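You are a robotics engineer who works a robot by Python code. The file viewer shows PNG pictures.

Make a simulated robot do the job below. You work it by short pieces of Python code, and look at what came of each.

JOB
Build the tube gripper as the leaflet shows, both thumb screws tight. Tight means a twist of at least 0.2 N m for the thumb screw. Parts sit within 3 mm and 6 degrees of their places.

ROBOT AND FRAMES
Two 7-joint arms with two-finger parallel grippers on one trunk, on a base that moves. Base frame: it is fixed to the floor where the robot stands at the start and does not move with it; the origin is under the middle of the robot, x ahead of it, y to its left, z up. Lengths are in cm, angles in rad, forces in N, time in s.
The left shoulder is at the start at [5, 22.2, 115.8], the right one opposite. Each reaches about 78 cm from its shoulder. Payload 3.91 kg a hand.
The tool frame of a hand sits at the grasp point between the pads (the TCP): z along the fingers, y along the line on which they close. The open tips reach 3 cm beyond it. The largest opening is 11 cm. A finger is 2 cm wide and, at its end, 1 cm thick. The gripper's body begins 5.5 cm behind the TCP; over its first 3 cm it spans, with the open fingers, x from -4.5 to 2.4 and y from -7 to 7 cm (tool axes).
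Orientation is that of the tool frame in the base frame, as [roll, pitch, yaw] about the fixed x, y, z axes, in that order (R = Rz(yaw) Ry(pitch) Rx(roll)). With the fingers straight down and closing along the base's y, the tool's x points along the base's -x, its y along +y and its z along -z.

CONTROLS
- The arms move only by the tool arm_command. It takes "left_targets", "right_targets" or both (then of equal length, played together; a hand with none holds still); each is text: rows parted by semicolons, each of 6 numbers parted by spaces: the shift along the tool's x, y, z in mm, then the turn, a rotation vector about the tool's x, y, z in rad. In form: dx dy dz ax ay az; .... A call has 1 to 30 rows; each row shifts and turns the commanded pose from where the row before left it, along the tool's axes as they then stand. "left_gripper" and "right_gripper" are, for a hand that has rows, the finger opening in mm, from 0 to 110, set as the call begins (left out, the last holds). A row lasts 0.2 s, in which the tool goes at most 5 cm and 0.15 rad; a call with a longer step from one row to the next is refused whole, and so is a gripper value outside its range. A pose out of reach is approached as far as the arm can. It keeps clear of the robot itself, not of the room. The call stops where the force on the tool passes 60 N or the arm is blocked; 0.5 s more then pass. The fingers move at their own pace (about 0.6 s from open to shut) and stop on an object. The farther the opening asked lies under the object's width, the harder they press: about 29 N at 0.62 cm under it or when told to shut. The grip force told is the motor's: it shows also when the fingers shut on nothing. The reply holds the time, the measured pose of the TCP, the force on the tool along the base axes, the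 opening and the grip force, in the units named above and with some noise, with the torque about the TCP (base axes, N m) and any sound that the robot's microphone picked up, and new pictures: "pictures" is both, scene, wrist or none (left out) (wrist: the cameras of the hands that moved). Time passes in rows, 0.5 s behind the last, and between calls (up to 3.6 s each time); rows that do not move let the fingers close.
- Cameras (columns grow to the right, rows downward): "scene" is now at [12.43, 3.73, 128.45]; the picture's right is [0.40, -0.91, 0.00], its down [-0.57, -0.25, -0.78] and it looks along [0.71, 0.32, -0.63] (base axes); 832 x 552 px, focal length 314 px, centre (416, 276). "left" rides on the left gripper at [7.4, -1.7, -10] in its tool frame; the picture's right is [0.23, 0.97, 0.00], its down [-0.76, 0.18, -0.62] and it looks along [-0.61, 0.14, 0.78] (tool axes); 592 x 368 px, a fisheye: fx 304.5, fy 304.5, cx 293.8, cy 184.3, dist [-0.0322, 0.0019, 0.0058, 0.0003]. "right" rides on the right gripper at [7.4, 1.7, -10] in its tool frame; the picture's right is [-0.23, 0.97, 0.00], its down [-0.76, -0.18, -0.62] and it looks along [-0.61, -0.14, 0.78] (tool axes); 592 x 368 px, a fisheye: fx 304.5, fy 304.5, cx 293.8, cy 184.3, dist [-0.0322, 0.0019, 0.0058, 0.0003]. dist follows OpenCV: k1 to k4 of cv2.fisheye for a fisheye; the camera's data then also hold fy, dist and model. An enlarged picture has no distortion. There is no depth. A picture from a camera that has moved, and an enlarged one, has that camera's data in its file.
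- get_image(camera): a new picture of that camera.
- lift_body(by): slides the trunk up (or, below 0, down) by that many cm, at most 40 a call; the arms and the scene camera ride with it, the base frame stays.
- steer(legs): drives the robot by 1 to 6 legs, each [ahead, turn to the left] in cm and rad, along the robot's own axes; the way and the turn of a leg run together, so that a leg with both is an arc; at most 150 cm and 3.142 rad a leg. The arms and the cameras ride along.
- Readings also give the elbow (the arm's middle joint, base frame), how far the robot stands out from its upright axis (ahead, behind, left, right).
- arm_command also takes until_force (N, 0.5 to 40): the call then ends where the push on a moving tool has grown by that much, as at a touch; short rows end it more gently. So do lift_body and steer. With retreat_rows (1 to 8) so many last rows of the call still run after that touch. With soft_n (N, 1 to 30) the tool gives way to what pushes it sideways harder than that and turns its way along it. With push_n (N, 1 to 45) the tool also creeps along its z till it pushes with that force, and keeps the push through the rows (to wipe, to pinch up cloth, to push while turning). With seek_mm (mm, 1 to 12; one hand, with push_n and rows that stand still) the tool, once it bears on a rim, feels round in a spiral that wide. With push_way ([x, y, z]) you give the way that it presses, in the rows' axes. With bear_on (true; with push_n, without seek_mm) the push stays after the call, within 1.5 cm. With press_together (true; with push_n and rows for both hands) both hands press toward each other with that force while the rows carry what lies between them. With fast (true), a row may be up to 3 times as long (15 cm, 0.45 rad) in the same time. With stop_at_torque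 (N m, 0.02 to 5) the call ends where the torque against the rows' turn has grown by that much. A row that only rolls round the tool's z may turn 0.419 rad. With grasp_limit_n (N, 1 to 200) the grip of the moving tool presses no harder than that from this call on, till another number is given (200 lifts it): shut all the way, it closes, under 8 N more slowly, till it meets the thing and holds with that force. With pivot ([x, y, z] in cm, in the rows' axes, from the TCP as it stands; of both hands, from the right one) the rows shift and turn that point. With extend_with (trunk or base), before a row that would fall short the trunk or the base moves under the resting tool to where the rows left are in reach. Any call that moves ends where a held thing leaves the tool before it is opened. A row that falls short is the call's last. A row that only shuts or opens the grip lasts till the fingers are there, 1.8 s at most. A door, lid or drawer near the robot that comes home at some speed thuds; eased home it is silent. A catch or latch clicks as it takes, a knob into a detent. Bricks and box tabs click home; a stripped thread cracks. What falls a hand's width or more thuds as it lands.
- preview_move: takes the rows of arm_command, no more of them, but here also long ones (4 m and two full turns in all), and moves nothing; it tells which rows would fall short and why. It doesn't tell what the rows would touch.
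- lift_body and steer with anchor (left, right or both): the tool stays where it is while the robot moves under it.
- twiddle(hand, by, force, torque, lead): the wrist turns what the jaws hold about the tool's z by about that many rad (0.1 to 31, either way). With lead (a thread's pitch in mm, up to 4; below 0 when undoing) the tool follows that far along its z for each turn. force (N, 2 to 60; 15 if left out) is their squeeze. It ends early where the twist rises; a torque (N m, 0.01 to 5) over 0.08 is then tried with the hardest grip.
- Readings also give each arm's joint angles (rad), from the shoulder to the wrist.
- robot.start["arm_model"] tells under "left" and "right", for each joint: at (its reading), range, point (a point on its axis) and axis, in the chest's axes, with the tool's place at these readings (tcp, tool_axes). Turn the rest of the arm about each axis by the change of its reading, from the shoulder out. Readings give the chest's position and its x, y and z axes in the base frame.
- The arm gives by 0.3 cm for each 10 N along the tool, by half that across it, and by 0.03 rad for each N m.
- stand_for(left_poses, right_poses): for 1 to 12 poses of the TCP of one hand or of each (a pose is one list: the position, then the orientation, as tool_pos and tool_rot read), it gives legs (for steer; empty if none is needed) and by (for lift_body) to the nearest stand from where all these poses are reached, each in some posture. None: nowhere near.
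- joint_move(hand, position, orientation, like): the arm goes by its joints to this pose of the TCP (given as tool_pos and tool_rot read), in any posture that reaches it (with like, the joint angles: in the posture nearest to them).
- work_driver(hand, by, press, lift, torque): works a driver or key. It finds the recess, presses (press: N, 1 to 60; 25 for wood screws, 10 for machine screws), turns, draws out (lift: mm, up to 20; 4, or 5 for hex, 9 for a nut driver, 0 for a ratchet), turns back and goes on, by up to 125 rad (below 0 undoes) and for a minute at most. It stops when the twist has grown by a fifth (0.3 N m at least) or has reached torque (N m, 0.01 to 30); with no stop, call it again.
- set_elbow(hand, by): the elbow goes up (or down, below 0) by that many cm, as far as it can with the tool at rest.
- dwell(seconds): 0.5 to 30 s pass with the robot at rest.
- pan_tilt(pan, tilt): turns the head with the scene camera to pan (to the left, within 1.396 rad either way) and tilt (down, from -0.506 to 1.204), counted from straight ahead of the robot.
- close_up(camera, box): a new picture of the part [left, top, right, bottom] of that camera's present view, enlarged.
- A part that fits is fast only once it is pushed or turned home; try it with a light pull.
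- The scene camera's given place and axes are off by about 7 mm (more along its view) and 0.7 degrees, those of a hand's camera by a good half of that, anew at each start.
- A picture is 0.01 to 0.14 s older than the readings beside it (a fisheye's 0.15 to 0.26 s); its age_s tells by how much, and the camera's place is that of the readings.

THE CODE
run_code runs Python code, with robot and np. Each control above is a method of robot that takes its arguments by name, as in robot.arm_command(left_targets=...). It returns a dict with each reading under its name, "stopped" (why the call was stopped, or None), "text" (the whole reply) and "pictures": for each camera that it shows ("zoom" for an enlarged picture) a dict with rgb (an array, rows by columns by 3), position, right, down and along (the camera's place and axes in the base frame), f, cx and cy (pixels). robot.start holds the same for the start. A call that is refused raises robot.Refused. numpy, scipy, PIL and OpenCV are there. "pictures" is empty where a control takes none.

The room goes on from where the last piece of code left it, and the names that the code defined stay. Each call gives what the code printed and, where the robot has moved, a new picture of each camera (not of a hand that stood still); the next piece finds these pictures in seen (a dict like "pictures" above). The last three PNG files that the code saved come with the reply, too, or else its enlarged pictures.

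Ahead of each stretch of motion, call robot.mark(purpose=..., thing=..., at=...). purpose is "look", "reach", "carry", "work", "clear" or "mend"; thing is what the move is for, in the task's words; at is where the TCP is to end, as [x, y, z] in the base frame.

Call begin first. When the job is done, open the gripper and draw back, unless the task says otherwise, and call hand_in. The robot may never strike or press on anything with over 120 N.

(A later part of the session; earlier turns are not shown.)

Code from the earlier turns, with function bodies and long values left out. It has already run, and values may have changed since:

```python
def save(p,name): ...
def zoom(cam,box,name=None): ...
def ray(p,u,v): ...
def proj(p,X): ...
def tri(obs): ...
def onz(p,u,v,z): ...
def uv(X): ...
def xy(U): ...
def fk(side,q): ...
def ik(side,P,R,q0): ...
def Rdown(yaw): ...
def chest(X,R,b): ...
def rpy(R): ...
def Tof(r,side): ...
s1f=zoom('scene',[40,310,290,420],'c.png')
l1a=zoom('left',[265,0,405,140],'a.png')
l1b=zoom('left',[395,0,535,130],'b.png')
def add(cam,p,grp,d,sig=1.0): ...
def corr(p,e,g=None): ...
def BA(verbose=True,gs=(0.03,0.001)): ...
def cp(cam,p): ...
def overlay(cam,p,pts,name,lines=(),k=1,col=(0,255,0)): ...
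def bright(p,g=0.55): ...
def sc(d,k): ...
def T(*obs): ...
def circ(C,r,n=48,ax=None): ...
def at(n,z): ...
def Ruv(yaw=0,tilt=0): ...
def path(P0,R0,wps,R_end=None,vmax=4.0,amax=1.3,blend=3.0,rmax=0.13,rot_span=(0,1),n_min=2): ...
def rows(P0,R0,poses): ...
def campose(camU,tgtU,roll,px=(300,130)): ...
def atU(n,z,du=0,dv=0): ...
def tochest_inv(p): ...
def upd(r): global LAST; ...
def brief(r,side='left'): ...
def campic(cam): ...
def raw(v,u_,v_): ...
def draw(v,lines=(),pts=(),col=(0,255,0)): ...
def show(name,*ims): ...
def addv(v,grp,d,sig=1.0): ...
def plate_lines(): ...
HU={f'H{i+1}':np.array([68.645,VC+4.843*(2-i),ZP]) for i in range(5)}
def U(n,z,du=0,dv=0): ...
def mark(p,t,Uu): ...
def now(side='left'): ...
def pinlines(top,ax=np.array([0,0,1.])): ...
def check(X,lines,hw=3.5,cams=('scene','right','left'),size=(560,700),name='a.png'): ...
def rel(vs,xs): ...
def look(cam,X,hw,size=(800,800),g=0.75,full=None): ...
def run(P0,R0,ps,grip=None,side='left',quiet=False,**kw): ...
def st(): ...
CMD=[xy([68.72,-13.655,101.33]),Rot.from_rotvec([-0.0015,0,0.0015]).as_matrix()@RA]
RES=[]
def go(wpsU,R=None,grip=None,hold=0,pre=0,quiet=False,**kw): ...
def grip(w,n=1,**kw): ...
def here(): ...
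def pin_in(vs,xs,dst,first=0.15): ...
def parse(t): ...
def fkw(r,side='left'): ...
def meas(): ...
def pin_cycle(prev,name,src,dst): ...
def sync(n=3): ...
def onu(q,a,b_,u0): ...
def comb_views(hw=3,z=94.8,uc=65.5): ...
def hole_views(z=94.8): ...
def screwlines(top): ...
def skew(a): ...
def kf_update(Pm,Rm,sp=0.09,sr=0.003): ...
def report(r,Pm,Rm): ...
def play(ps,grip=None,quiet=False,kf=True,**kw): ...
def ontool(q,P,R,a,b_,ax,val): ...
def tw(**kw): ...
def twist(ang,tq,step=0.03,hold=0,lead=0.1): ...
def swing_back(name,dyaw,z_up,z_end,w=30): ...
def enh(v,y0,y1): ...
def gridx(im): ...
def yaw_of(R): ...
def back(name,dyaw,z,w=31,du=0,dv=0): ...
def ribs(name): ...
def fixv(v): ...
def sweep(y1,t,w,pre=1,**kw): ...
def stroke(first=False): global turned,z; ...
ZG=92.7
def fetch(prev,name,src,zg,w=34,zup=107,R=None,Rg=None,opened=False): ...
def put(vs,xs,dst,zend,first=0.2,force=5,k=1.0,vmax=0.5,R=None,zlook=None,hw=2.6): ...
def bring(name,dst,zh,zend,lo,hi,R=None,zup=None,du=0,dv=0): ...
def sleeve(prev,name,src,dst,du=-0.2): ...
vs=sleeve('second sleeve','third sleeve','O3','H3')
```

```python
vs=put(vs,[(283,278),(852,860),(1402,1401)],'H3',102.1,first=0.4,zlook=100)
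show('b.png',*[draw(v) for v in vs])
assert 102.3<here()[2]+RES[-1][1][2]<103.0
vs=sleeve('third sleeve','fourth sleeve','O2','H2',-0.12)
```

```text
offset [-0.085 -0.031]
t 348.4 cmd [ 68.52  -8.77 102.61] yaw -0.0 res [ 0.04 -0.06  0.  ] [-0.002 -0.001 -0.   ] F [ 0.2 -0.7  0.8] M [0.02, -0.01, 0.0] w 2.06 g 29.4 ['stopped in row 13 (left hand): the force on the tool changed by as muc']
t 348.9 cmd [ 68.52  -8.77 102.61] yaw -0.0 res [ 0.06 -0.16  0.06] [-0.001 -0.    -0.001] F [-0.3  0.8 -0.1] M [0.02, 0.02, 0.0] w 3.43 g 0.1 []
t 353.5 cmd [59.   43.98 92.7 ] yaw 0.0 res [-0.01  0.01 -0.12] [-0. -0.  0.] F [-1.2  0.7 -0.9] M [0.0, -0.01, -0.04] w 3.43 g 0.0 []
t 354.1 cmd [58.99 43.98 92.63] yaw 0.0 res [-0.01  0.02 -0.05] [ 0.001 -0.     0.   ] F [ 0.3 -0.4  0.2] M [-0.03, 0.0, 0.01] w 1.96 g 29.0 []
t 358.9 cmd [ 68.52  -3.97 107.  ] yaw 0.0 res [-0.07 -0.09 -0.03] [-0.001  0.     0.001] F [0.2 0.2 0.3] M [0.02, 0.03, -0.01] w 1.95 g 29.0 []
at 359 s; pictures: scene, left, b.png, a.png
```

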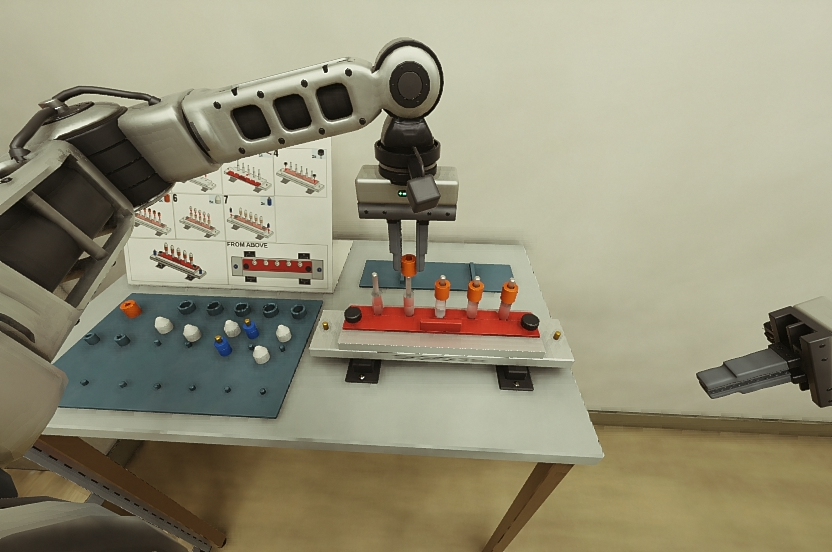

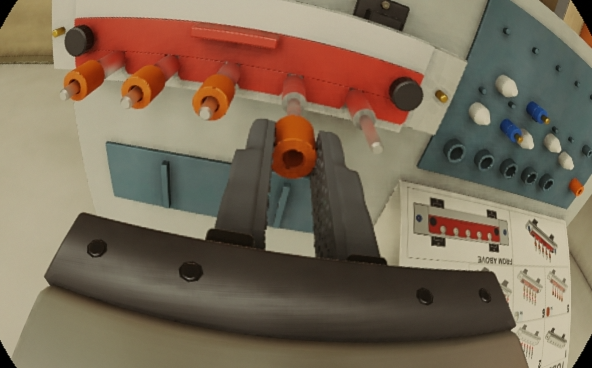

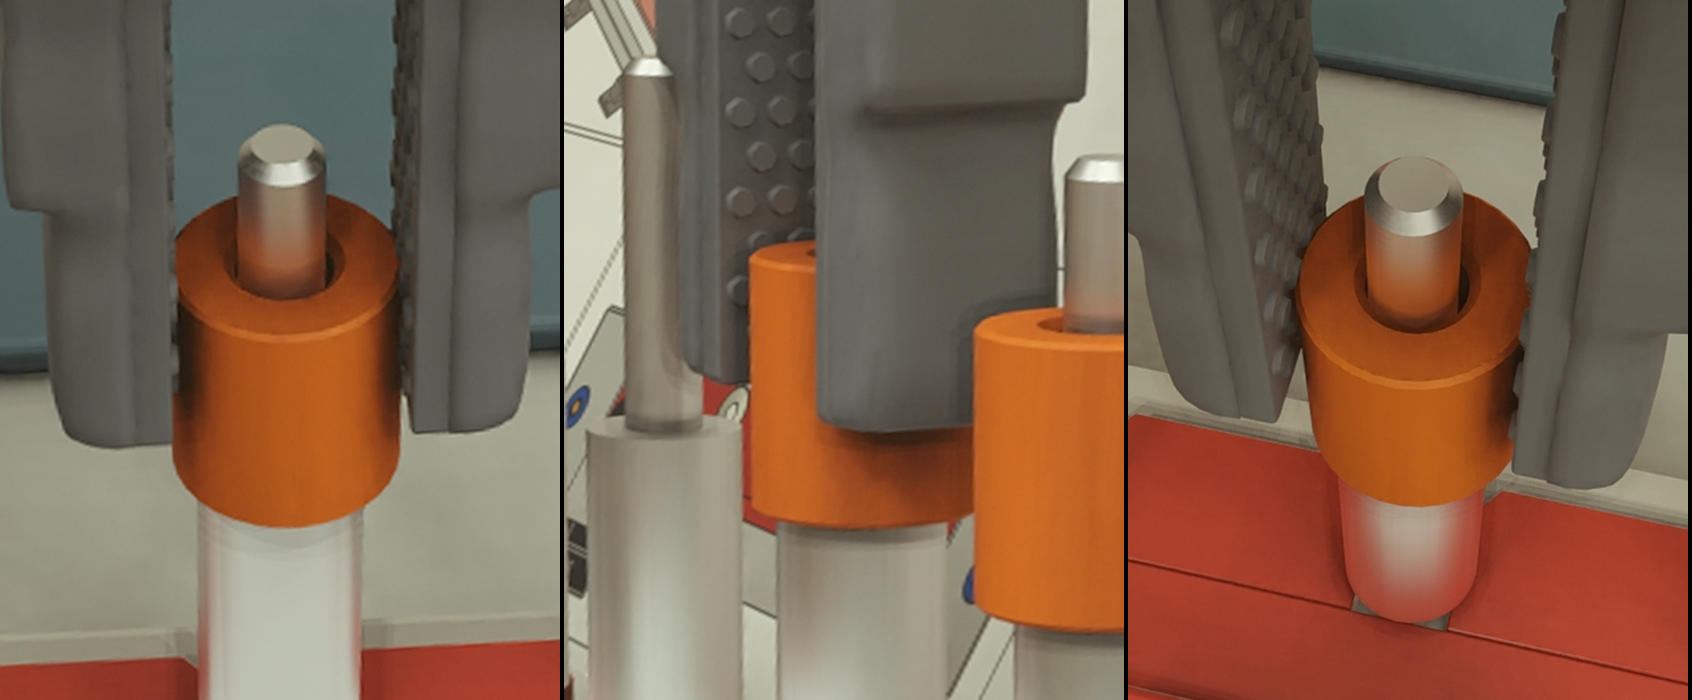

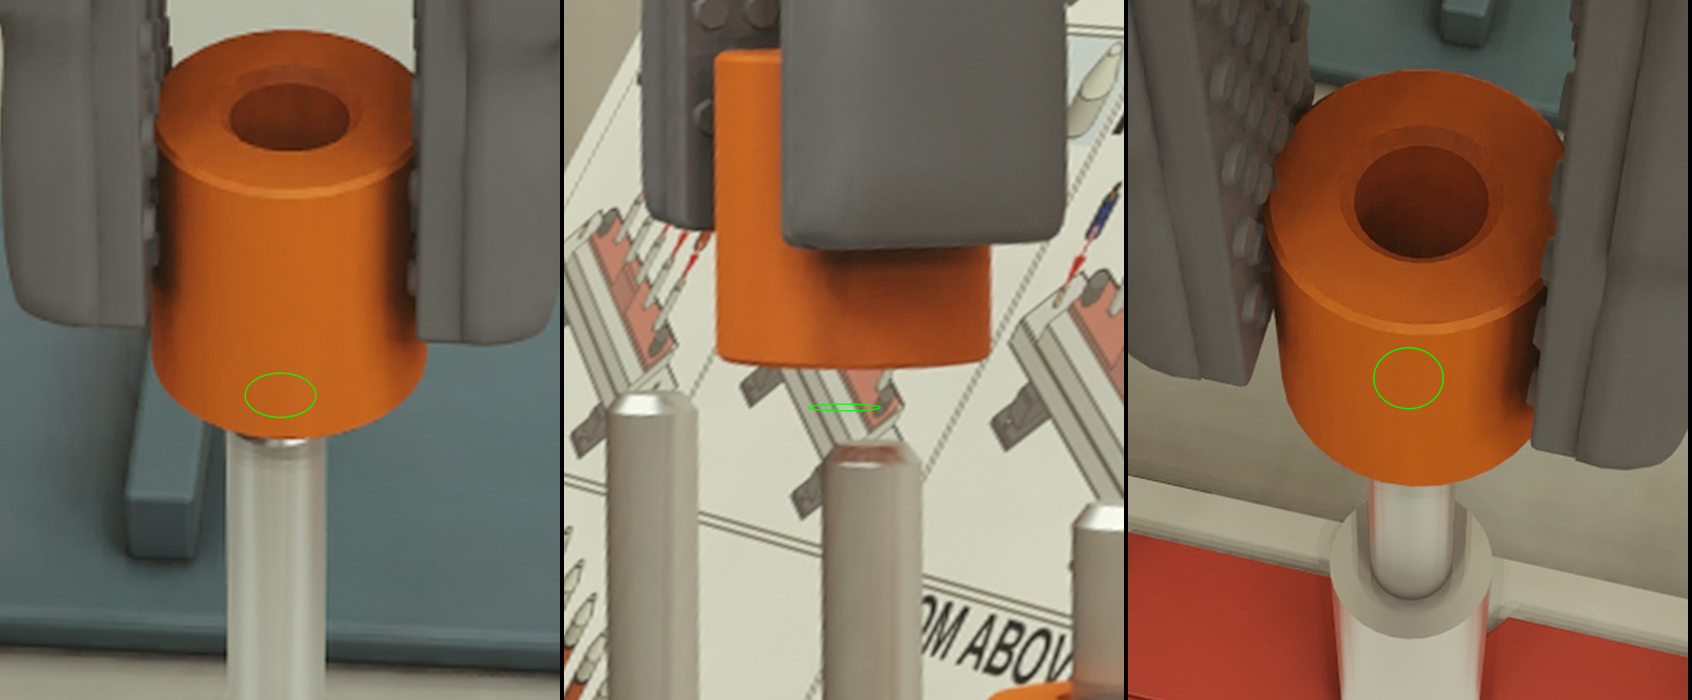

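```python
vs=put(vs,[(289,276),(853,872),(1421,1411)],'H2',102.1,first=0.2,k=0.85,zlook=100)
show('b.png',*[draw(v) for v in vs])
assert 102.3<here()[2]+RES[-1][1][2]<103.0
vs=sleeve('fourth sleeve','fifth sleeve','O1','H1',0.0)
```

```text
offset [-0.213 -0.125]
t 362.0 cmd [ 68.69  -3.88 102.58] yaw -0.1 res [-0.01 -0.06  0.  ] [-0.001 -0.001 -0.001] F [-0.2  0.5  0.6] M [0.05, 0.01, 0.01] w 1.95 g 28.8 ['stopped in row 13 (left hand): the force on the tool changed by as muc']
t 362.5 cmd [ 68.69  -3.88 102.58] yaw 0.1 res [-0.08 -0.11  0.02] [-0.001 -0.     0.001] F [ 0.2 -0.2 -0.3] M [0.02, -0.01, 0.01] w 3.44 g 0.1 []
t 367.0 cmd [71.63 46.25 92.7 ] yaw 0.0 res [-0.02  0.08  0.09] [-0.001  0.001  0.001] F [0.4 0.  0.2] M [0.01, 0.04, -0.03] w 3.44 g 0.1 []
t 367.6 cmd [71.62 46.28 92.75] yaw 0.1 res [ 0.03 -0.11  0.08] [-0.001  0.001  0.001] F [-0.6  0.6  0. ] M [-0.02, 0.01, 0.0] w 2.02 g 28.3 []
t 372.4 cmd [ 68.64   0.88 107.  ] yaw 0.1 res [-0.15 -0.12  0.01] [-0.001  0.     0.001] F [ 0.2  0.9 -0.4] M [0.03, 0.03, 0.03] w 2.02 g 28.9 []
at 372 s; pictures: scene, left, b.png, a.png
```

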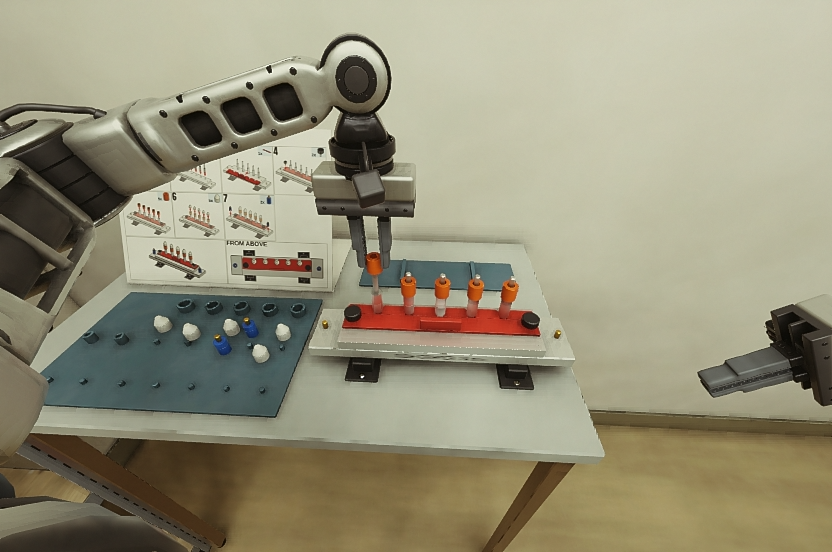

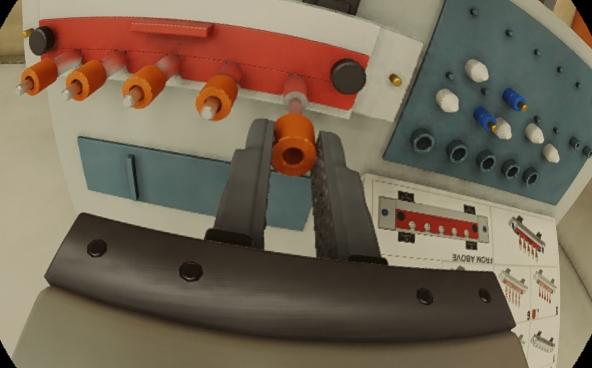

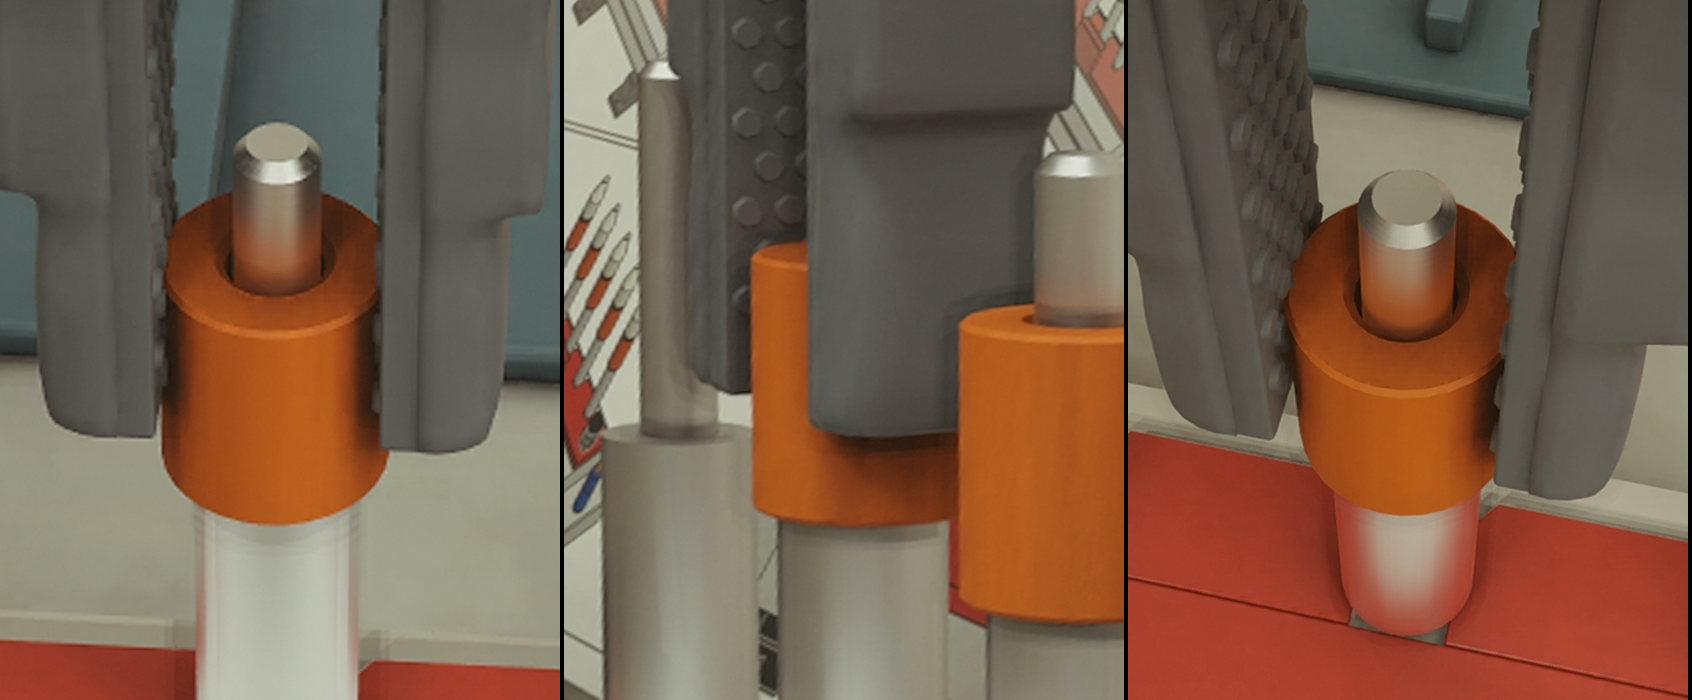

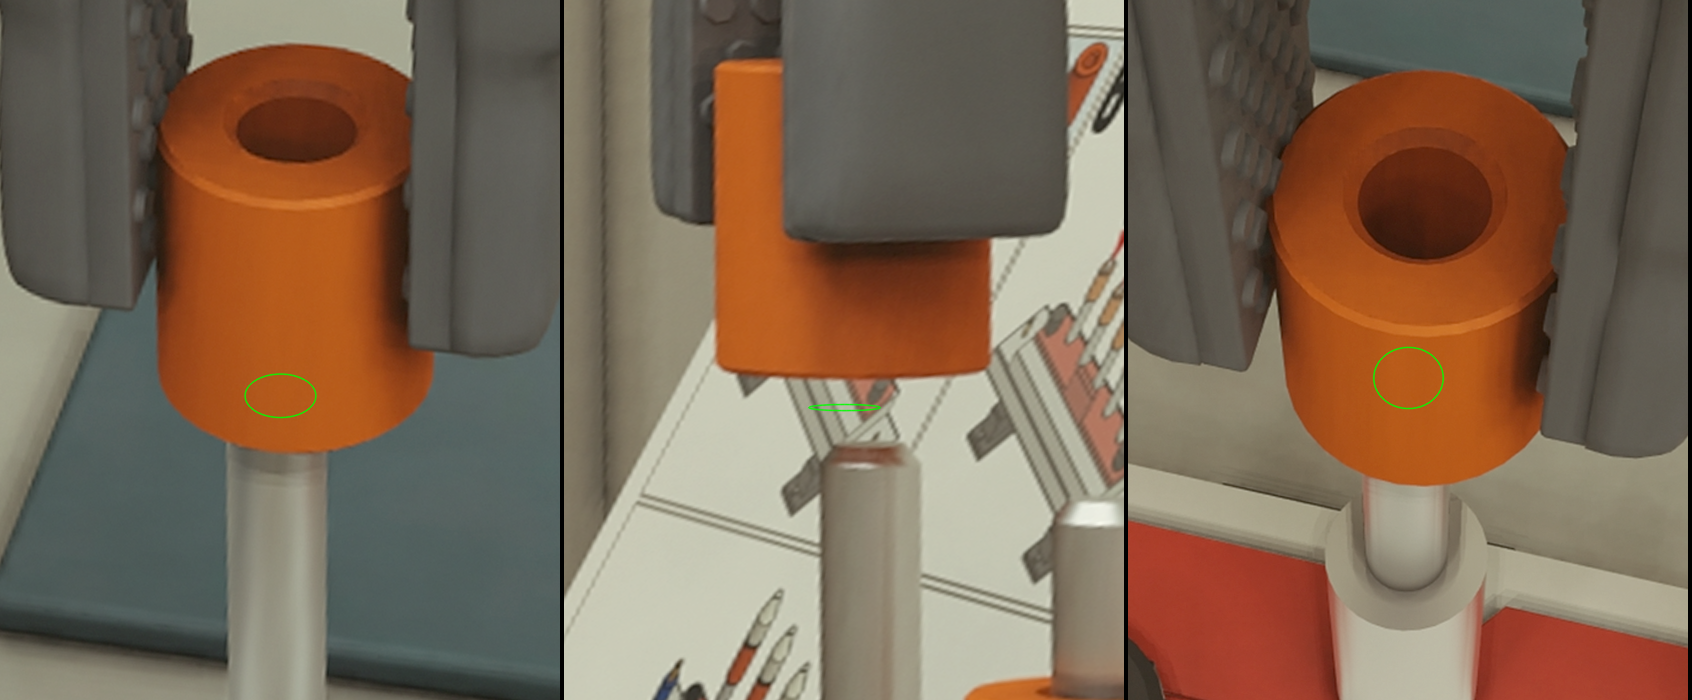

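```python
vs=put(vs,[(295,277),(853,871),(1424,1404)],'H1',102.1,first=0.15,k=0.85,zlook=100)
PEG=[uv(T(('left',a,*p1),('scene',s1f,*p2))[0]) for a,p1,p2 in ((l1a,(85,214),(796,191)),(l1a,(240,191),(688,186)),(l1b,(58,287),(476,177)),(l1b,(164,270),(370,172)))]
PEG.append(uv(onz(cp('left',l1a),403,167,PEG[0][2])))
print(np.array(PEG))
def clearance(src,yaw,w,others):
    c=HU[src][:2]; y=np.array([-np.sin(yaw),np.cos(yaw)]); x=np.array([np.cos(yaw),np.sin(yaw)]); out=[]
    for P_,r_ in others:
        d=P_[:2]-c; a=abs(d@x)-1.1; b_=abs(d@y); b_=max(0.9-b_,b_-(w/2+1.1)); out.append(np.hypot(max(a,0),max(b_,0))-r_)
    return min(out)
cups=[(np.array([73.2,16.38+5.19*i]),1.3) for i in range(5)]
order=['W5','W4','W3','W2','W1','B2','B1']
for i,s_ in enumerate(order):
    oth=[(HU[n],1.05 if n[0]=='W' else 0.87) for n in order[i+1:]]+cups+[(p_,0.36) for p_ in PEG]
    print(s_,{yd:round(clearance(s_,np.radians(yd),3.2,oth),2) for yd in (-90,-60,-45,-30,-15,0,15,30,45,60)})
```

```text
offset [-0.228 -0.205]
t 375.4 cmd [ 68.8    1.02 102.67] yaw 0.0 res [0.05 0.03 0.  ] [-0.001  0.     0.001] F [-1.  -0.5  0.4] M [-0.02, 0.05, -0.03] w 1.98 g 28.4 ['stopped in row 13 (left hand): the force on the tool changed by as muc']
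[[65.263 16.396 89.28 ]
 [65.265 21.591 89.32 ]
 [65.292 32.05  89.241]
 [65.226 37.162 89.366]
 [65.335 26.875 89.28 ]]
W5 {-90: np.float64(-0.36), -60: np.float64(-0.36), -45: np.float64(-0.11), -30: np.float64(0.44), -15: np.float64(0.85), 0: np.float64(1.13), 15: np.float64(1.43), 30: np.float64(1.02), 45: np.float64(0.8), 60: np.float64(0.4)}
W4 {-90: np.float64(1.09), -60: np.float64(-0.02), -45: np.float64(0.08), -30: np.float64(0.13), -15: np.float64(-0.04), 0: np.float64(0.34), 15: np.float64(-0.13), 30: np.float64(0.05), 45: np.float64(0.02), 60: np.float64(-0.11)}
W3 {-90: np.float64(-0.02), -60: np.float64(0.34), -45: np.float64(0.32), -30: np.float64(-0.14), -15: np.float64(0.02), 0: np.float64(0.04), 15: np.float64(-0.15), 30: np.float64(0.19), 45: np.float64(0.16), 60: np.float64(-0.06)}
W2 {-90: np.float64(-0.36), -60: np.float64(-0.36), -45: np.float64(-0.36), -30: np.float64(-0.05), -15: np.float64(0.23), 0: np.float64(0.59), 15: np.float64(0.55), 30: np.float64(0.2), 45: np.float64(-0.07), 60: np.float64(-0.36)}
W1 {-90: np.float64(0.14), -60: np.float64(0.23), -45: np.float64(0.17), -30: np.float64(0.8), -15: np.float64(1.37), 0: np.float64(1.74), 15: np.float64(1.94), 30: np.float64(1.28), 45: np.float64(0.79), 60: np.float64(0.69)}
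B2 {-90: np.float64(-0.33), -60: np.float64(-0.24), -45: np.float64(-0.18), -30: np.float64(0.44), -15: np.float64(0.94), 0: np.float64(1.27), 15: np.float64(1.1), 30: np.float64(0.85), 45: np.float64(1.03), 60: np.float64(0.7)}
B1 {-90: np.float64(0.05), -60: np.float64(-0.36), -45: np.float64(-0.36), -30: np.float64(-0.36), -15: np.float64(-0.36), 0: np.float64(-0.36), 15: np.float64(-0.1), 30: np.float64(0.18), 45: np.float64(0.51), 60: np.float64(0.7)}
at 375 s; pictures: scene, left, a.png
```

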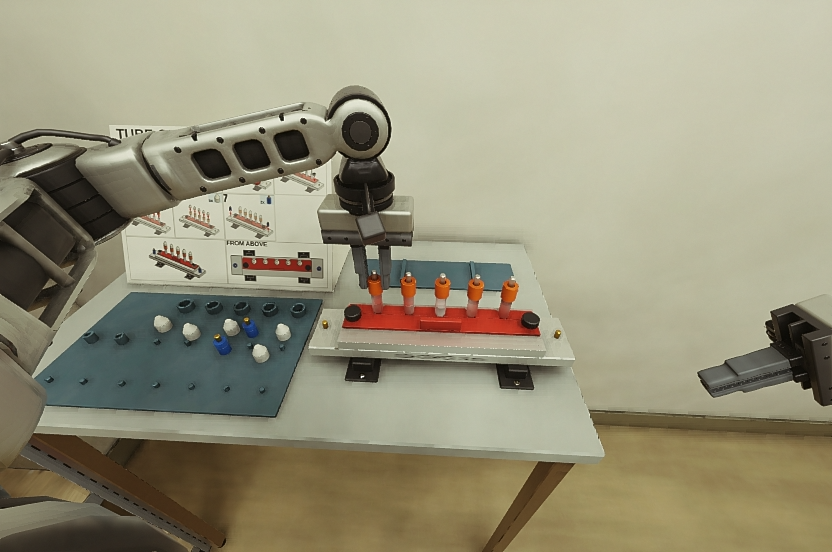

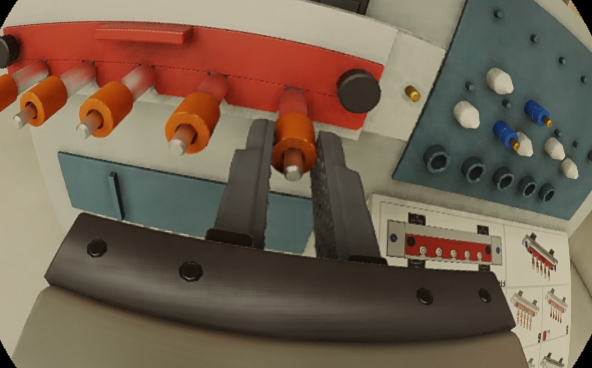

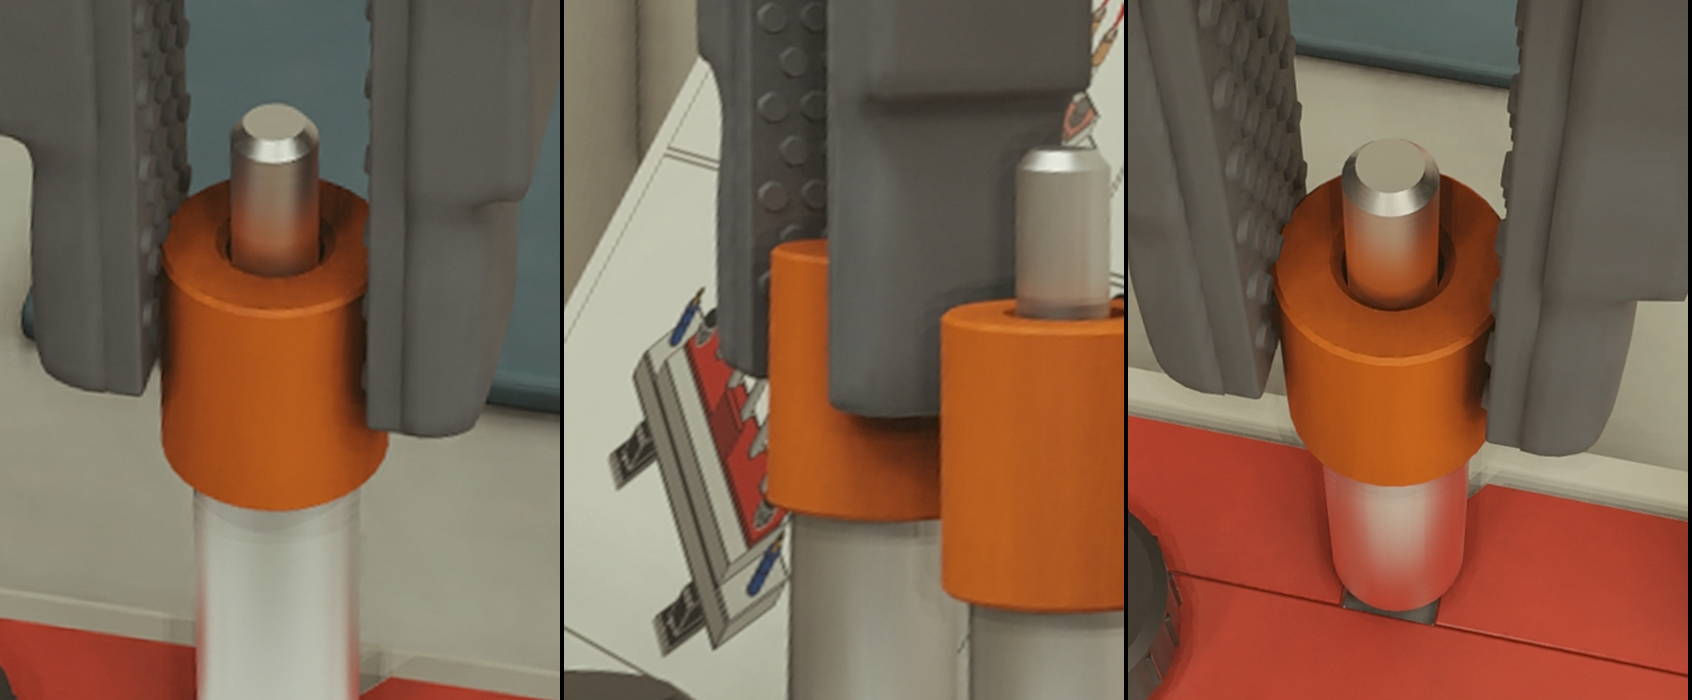

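```python
assert 102.3<here()[2]+RES[-1][1][2]<103.0
def cone(prev,name,src,dst,zg=92.25,du=-0.03,dv=0.05,yaw=0,w=32,zup=107.8):
    fetch(prev,name,src,zg,w=w,zup=zup,Rg=Ruv(np.radians(yaw)))
    v=look('left',xy(U(src,90.1)),3,(600,600)); 
    bring(name+' onto its pin',dst,zg+14.45,zg+12.5,1.7,2.2,du=du,dv=dv)
    show('c.png',draw(v))
    return check(xy(U(dst,103)),[circ(xy(U(dst,102.5)),0.28)],hw=2.2)
vs=cone('fifth sleeve','first cone','W5','H5',zup=107)
```

```text
t 376.1 cmd [ 68.8    1.02 102.67] yaw 0.0 res [ 0.05  0.02 -0.  ] [-0.001  0.001  0.001] F [ 0.1 -0.4  0. ] M [0.04, 0.02, 0.0] w 3.15 g 0.0 []
t 378.8 cmd [67.84 17.06 92.25] yaw 0.0 res [-0.15  0.1   0.29] [-0.002 -0.     0.001] F [0.7 0.1 0.1] M [-0.02, 0.0, -0.01] w 3.15 g 0.0 []
t 379.3 cmd [67.79 17.09 92.34] yaw 0.1 res [-0.1  0.1  0.2] [-0.002 -0.001  0.001] F [-0.2 -0.2 -0.4] M [0.01, -0.01, -0.02] w 1.99 g 29.0 []
t 383.6 cmd [ 68.61 -18.45 106.7 ] yaw 0.0 res [ 0.16  0.08 -0.04] [-0.001 -0.001  0.   ] F [-0.4  0.8 -0.2] M [-0.02, -0.01, 0.01] w 1.99 g 28.6 []
at 384 s; pictures: scene, left, c.png, a.png
```

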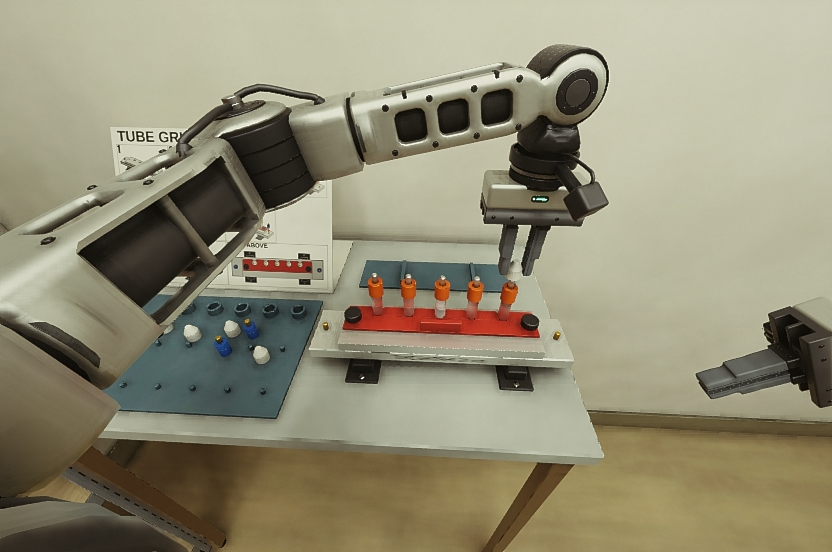

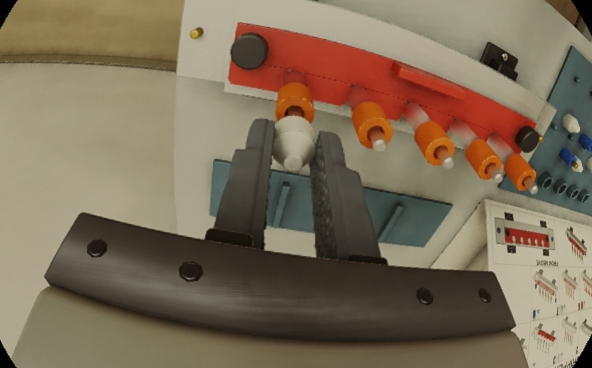

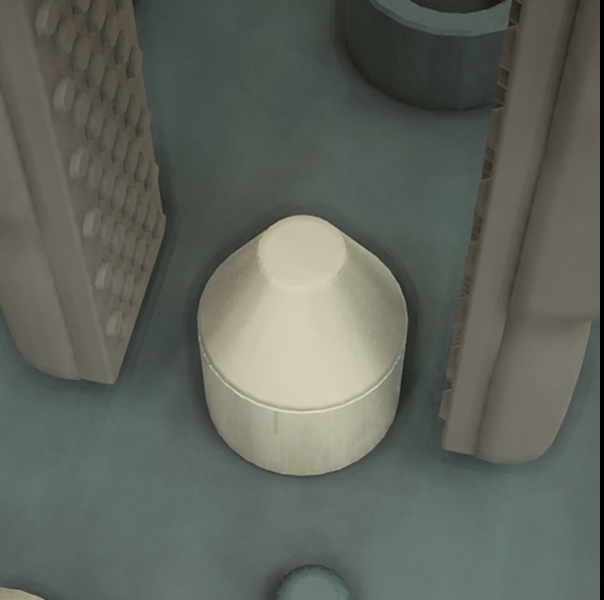

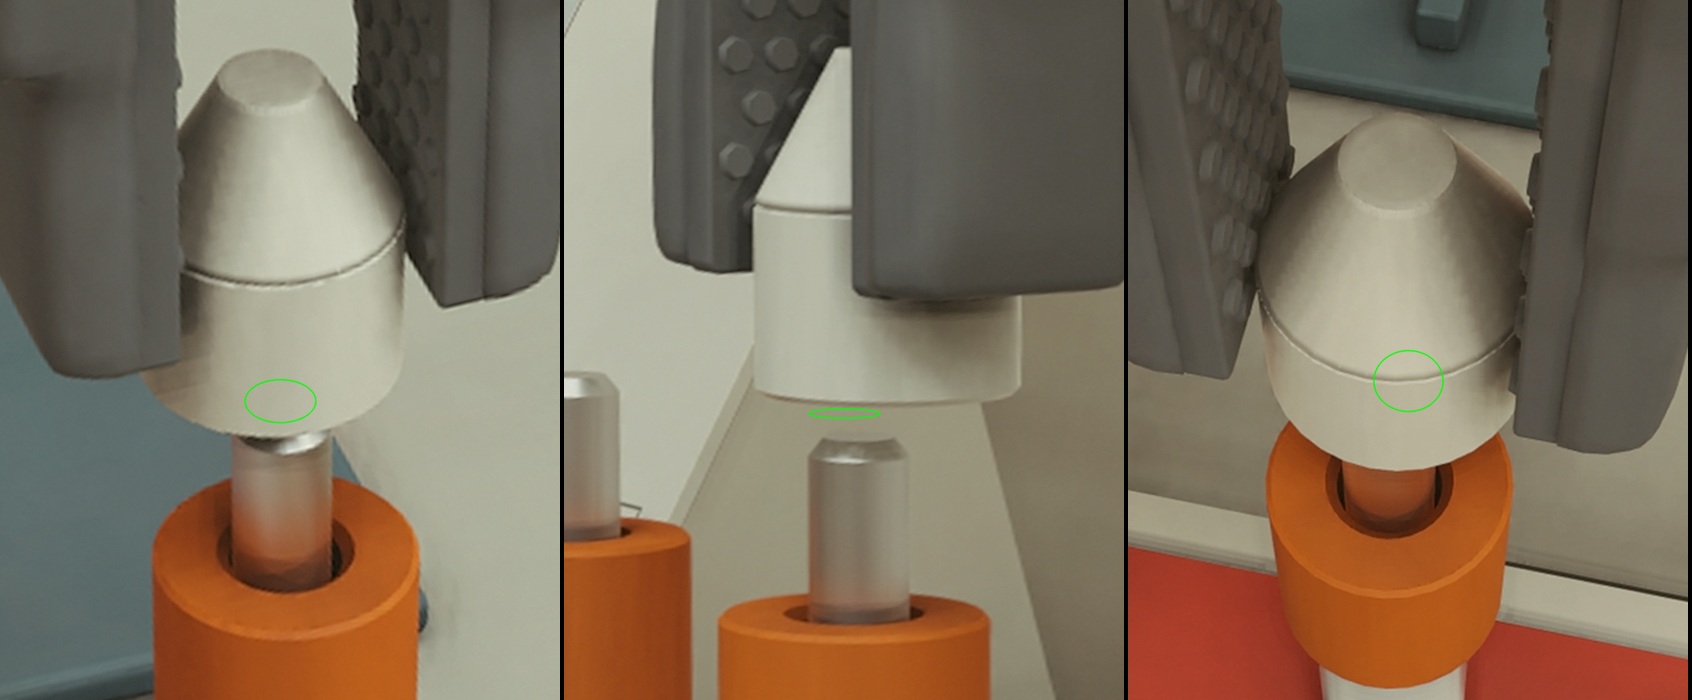

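```python
vs=put(vs,[(270,282),(887,858),(1395,1390)],'H5',104.3,first=0.08,k=0.92,force=6,vmax=0.3,zlook=102,hw=2.2)
```

```text
offset [0.271 0.011]
t 386.2 cmd [ 68.42 -18.44 104.99] yaw 0.1 res [ 0.13 -0.02  0.  ] [-0.001 -0.001  0.001] F [ 0.5 -0.1  1. ] M [0.04, -0.02, -0.01] w 1.98 g 28.8 ['heard: snap', 'stopped in row 11 (left hand): the force on the tool changed by as muc']
at 386 s; pictures: scene, left, a.png
```

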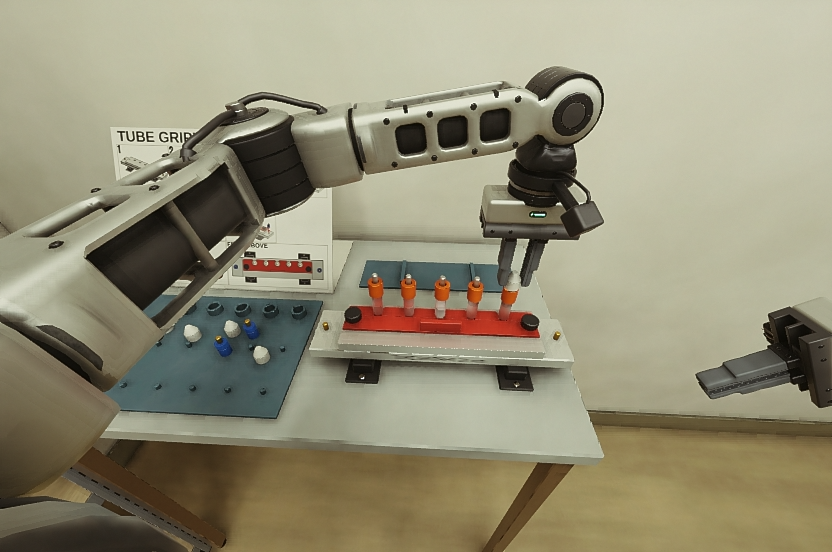

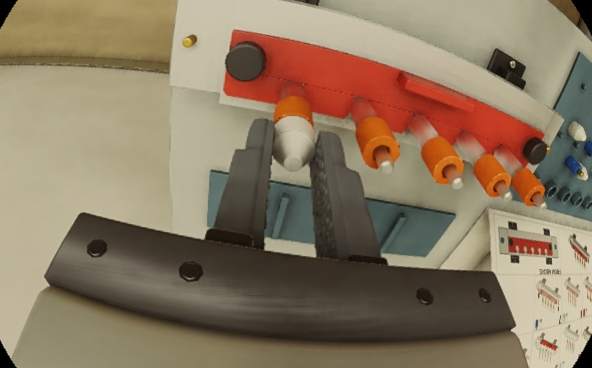

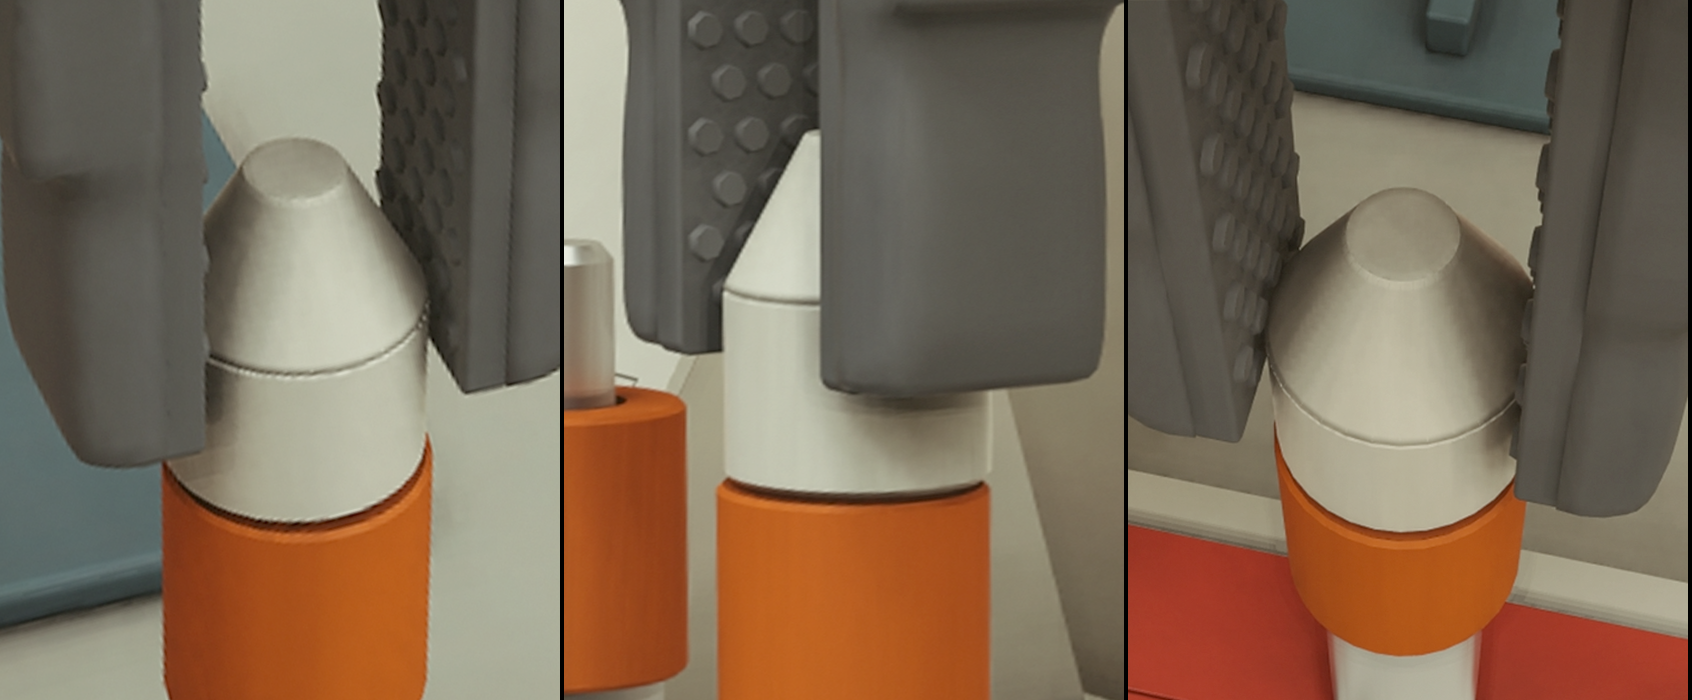

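```python
def pull(name,dist=0.5,f=2.5):
    p=here(); mark('work',name+' (light pull to try it)',p+[0,0,0.1])
    r=go([p+[0,0,dist]],R=CMD[1].copy(),vmax=0.1,amax=0.08,until_force=f); print('rose',round(here()[2]-p[2],2)); return r
pull('first cone')
vs=check(xy(U('H5',102)),[],hw=2.2)
```

```text
t 387.6 cmd [ 68.42 -18.44 105.01] yaw 0.0 res [-0.04 -0.03  0.  ] [-0.001 -0.002  0.   ] F [ 1.2  0.2 -0.9] M [0.02, 0.0, -0.01] w 1.98 g 28.9 ['stopped in row 4 (left hand): the force on the tool changed by as much']
rose 0.02
at 388 s; pictures: scene, a.png
```

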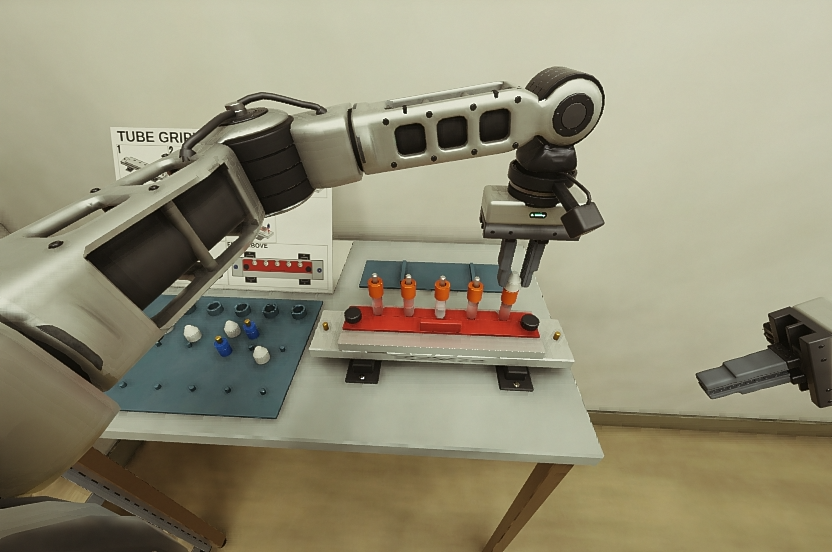

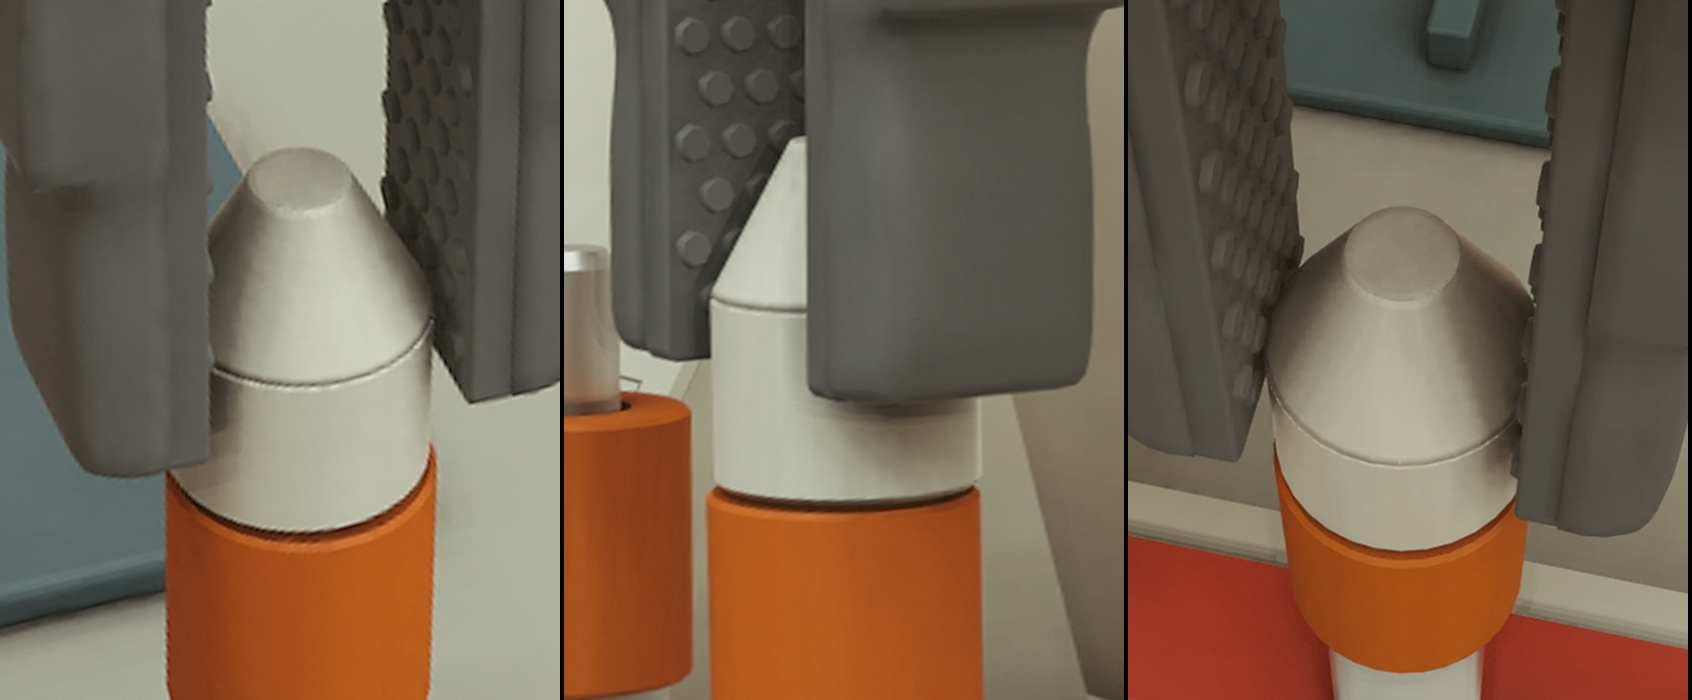

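```python
def cone(prev,name,src,dst,zg=92.25,du=-0.1,dv=0.03,yaw=0,w=32,zup=108):
    fetch(prev,name,src,zg,w=w,zup=zup,Rg=Ruv(np.radians(yaw)))
    zg=here()[2]+0.6*RES[-1][1][2]
    bring(name+' onto its pin',dst,zg+14.55,zg+12.5,1.7,2.2,du=du,dv=dv)
    return check(xy(U(dst,103)),[circ(xy(U(dst,102.5)),0.28)],hw=2.2)
vs=cone('first cone','second cone','W4','H4',zg=92.4,du=-0.15)
```

```text
t 388.3 cmd [ 68.42 -18.44 105.01] yaw 0.1 res [-0.02 -0.12  0.03] [-0.001 -0.002  0.001] F [ 0.4 -0.8  0.5] M [-0.03, 0.01, 0.0] w 3.17 g 0.1 []
t 392.2 cmd [63.46 18.95 92.4 ] yaw 0.0 res [ 0.12  0.03 -0.14] [-0.001 -0.001  0.   ] F [ 0.1 -0.1 -0.2] M [-0.03, 0.03, -0.01] w 3.17 g 0.1 []
t 392.8 cmd [63.53 18.95 92.32] yaw 0.0 res [ 0.03  0.07 -0.07] [0.001 0.001 0.002] F [-0.3 -1.  -0.2] M [-0.04, 0.01, -0.03] w 1.99 g 29.1 []
t 397.1 cmd [ 68.49 -13.62 106.78] yaw 0.0 res [-0.05 -0.04 -0.05] [0.002 0.003 0.001] F [-0.5 -0.3  0.8] M [0.05, 0.01, 0.01] w 1.99 g 28.3 []
at 397 s; pictures: scene, left, a.png
```

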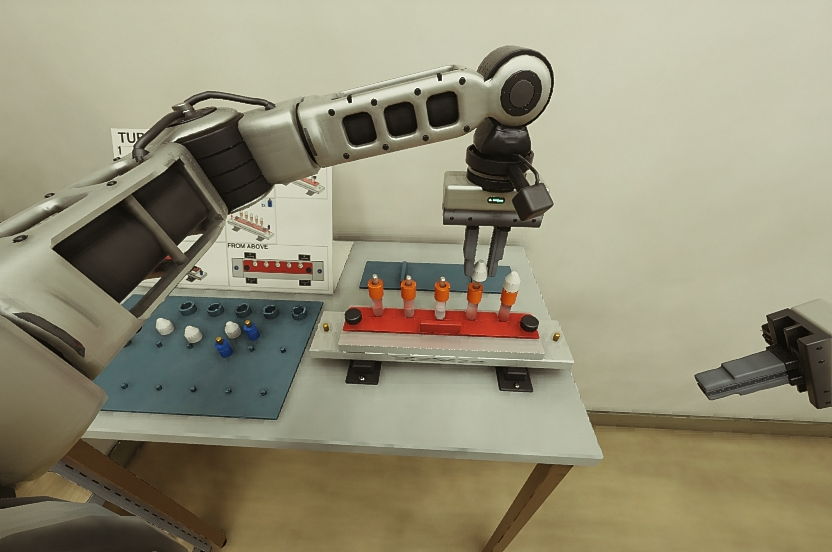

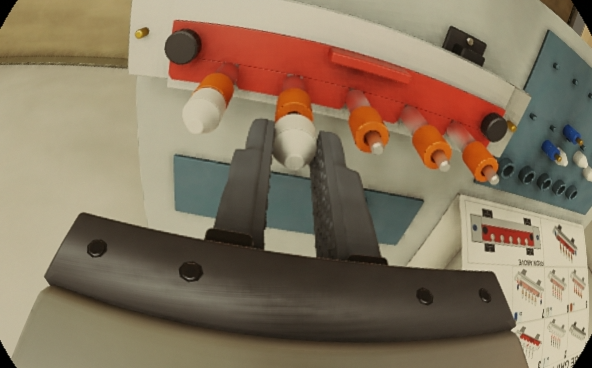

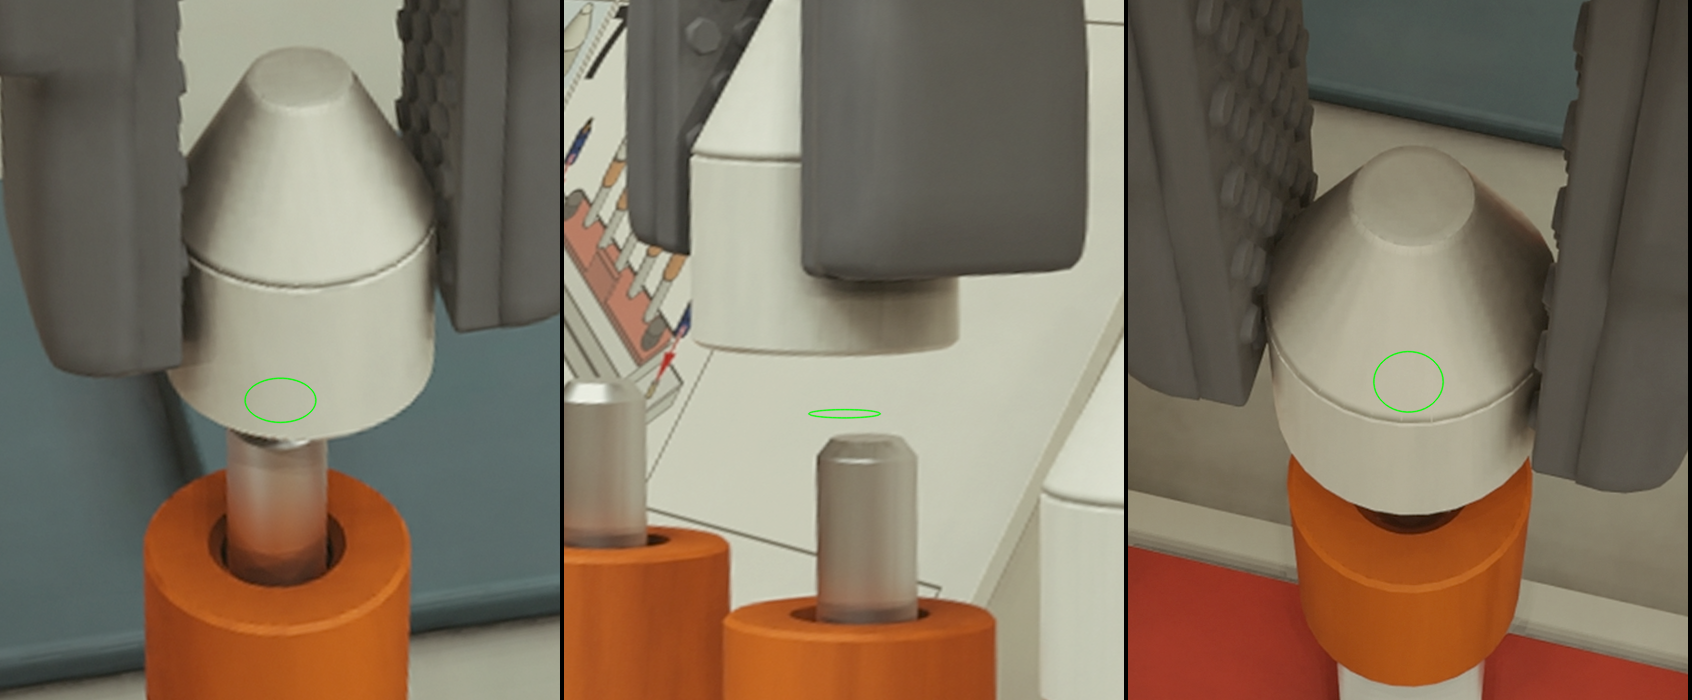

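```python
vs=put(vs,[(301,277),(825,866),(1410,1410)],'H4',104.1,first=0.2,k=0.95,force=6,vmax=0.3,zlook=102,hw=2.2)
```

```text
offset [-0.422 -0.105]
t 399.9 cmd [ 68.89 -13.54 104.75] yaw -0.0 res [-0.01 -0.03  0.  ] [ 0.001  0.003 -0.001] F [ 1.2 -0.7  1. ] M [0.01, 0.01, 0.03] w 1.99 g 29.6 ['heard: snap', 'stopped in row 12 (left hand): the force on the tool changed by as muc']
at 400 s; pictures: scene, left, a.png
```

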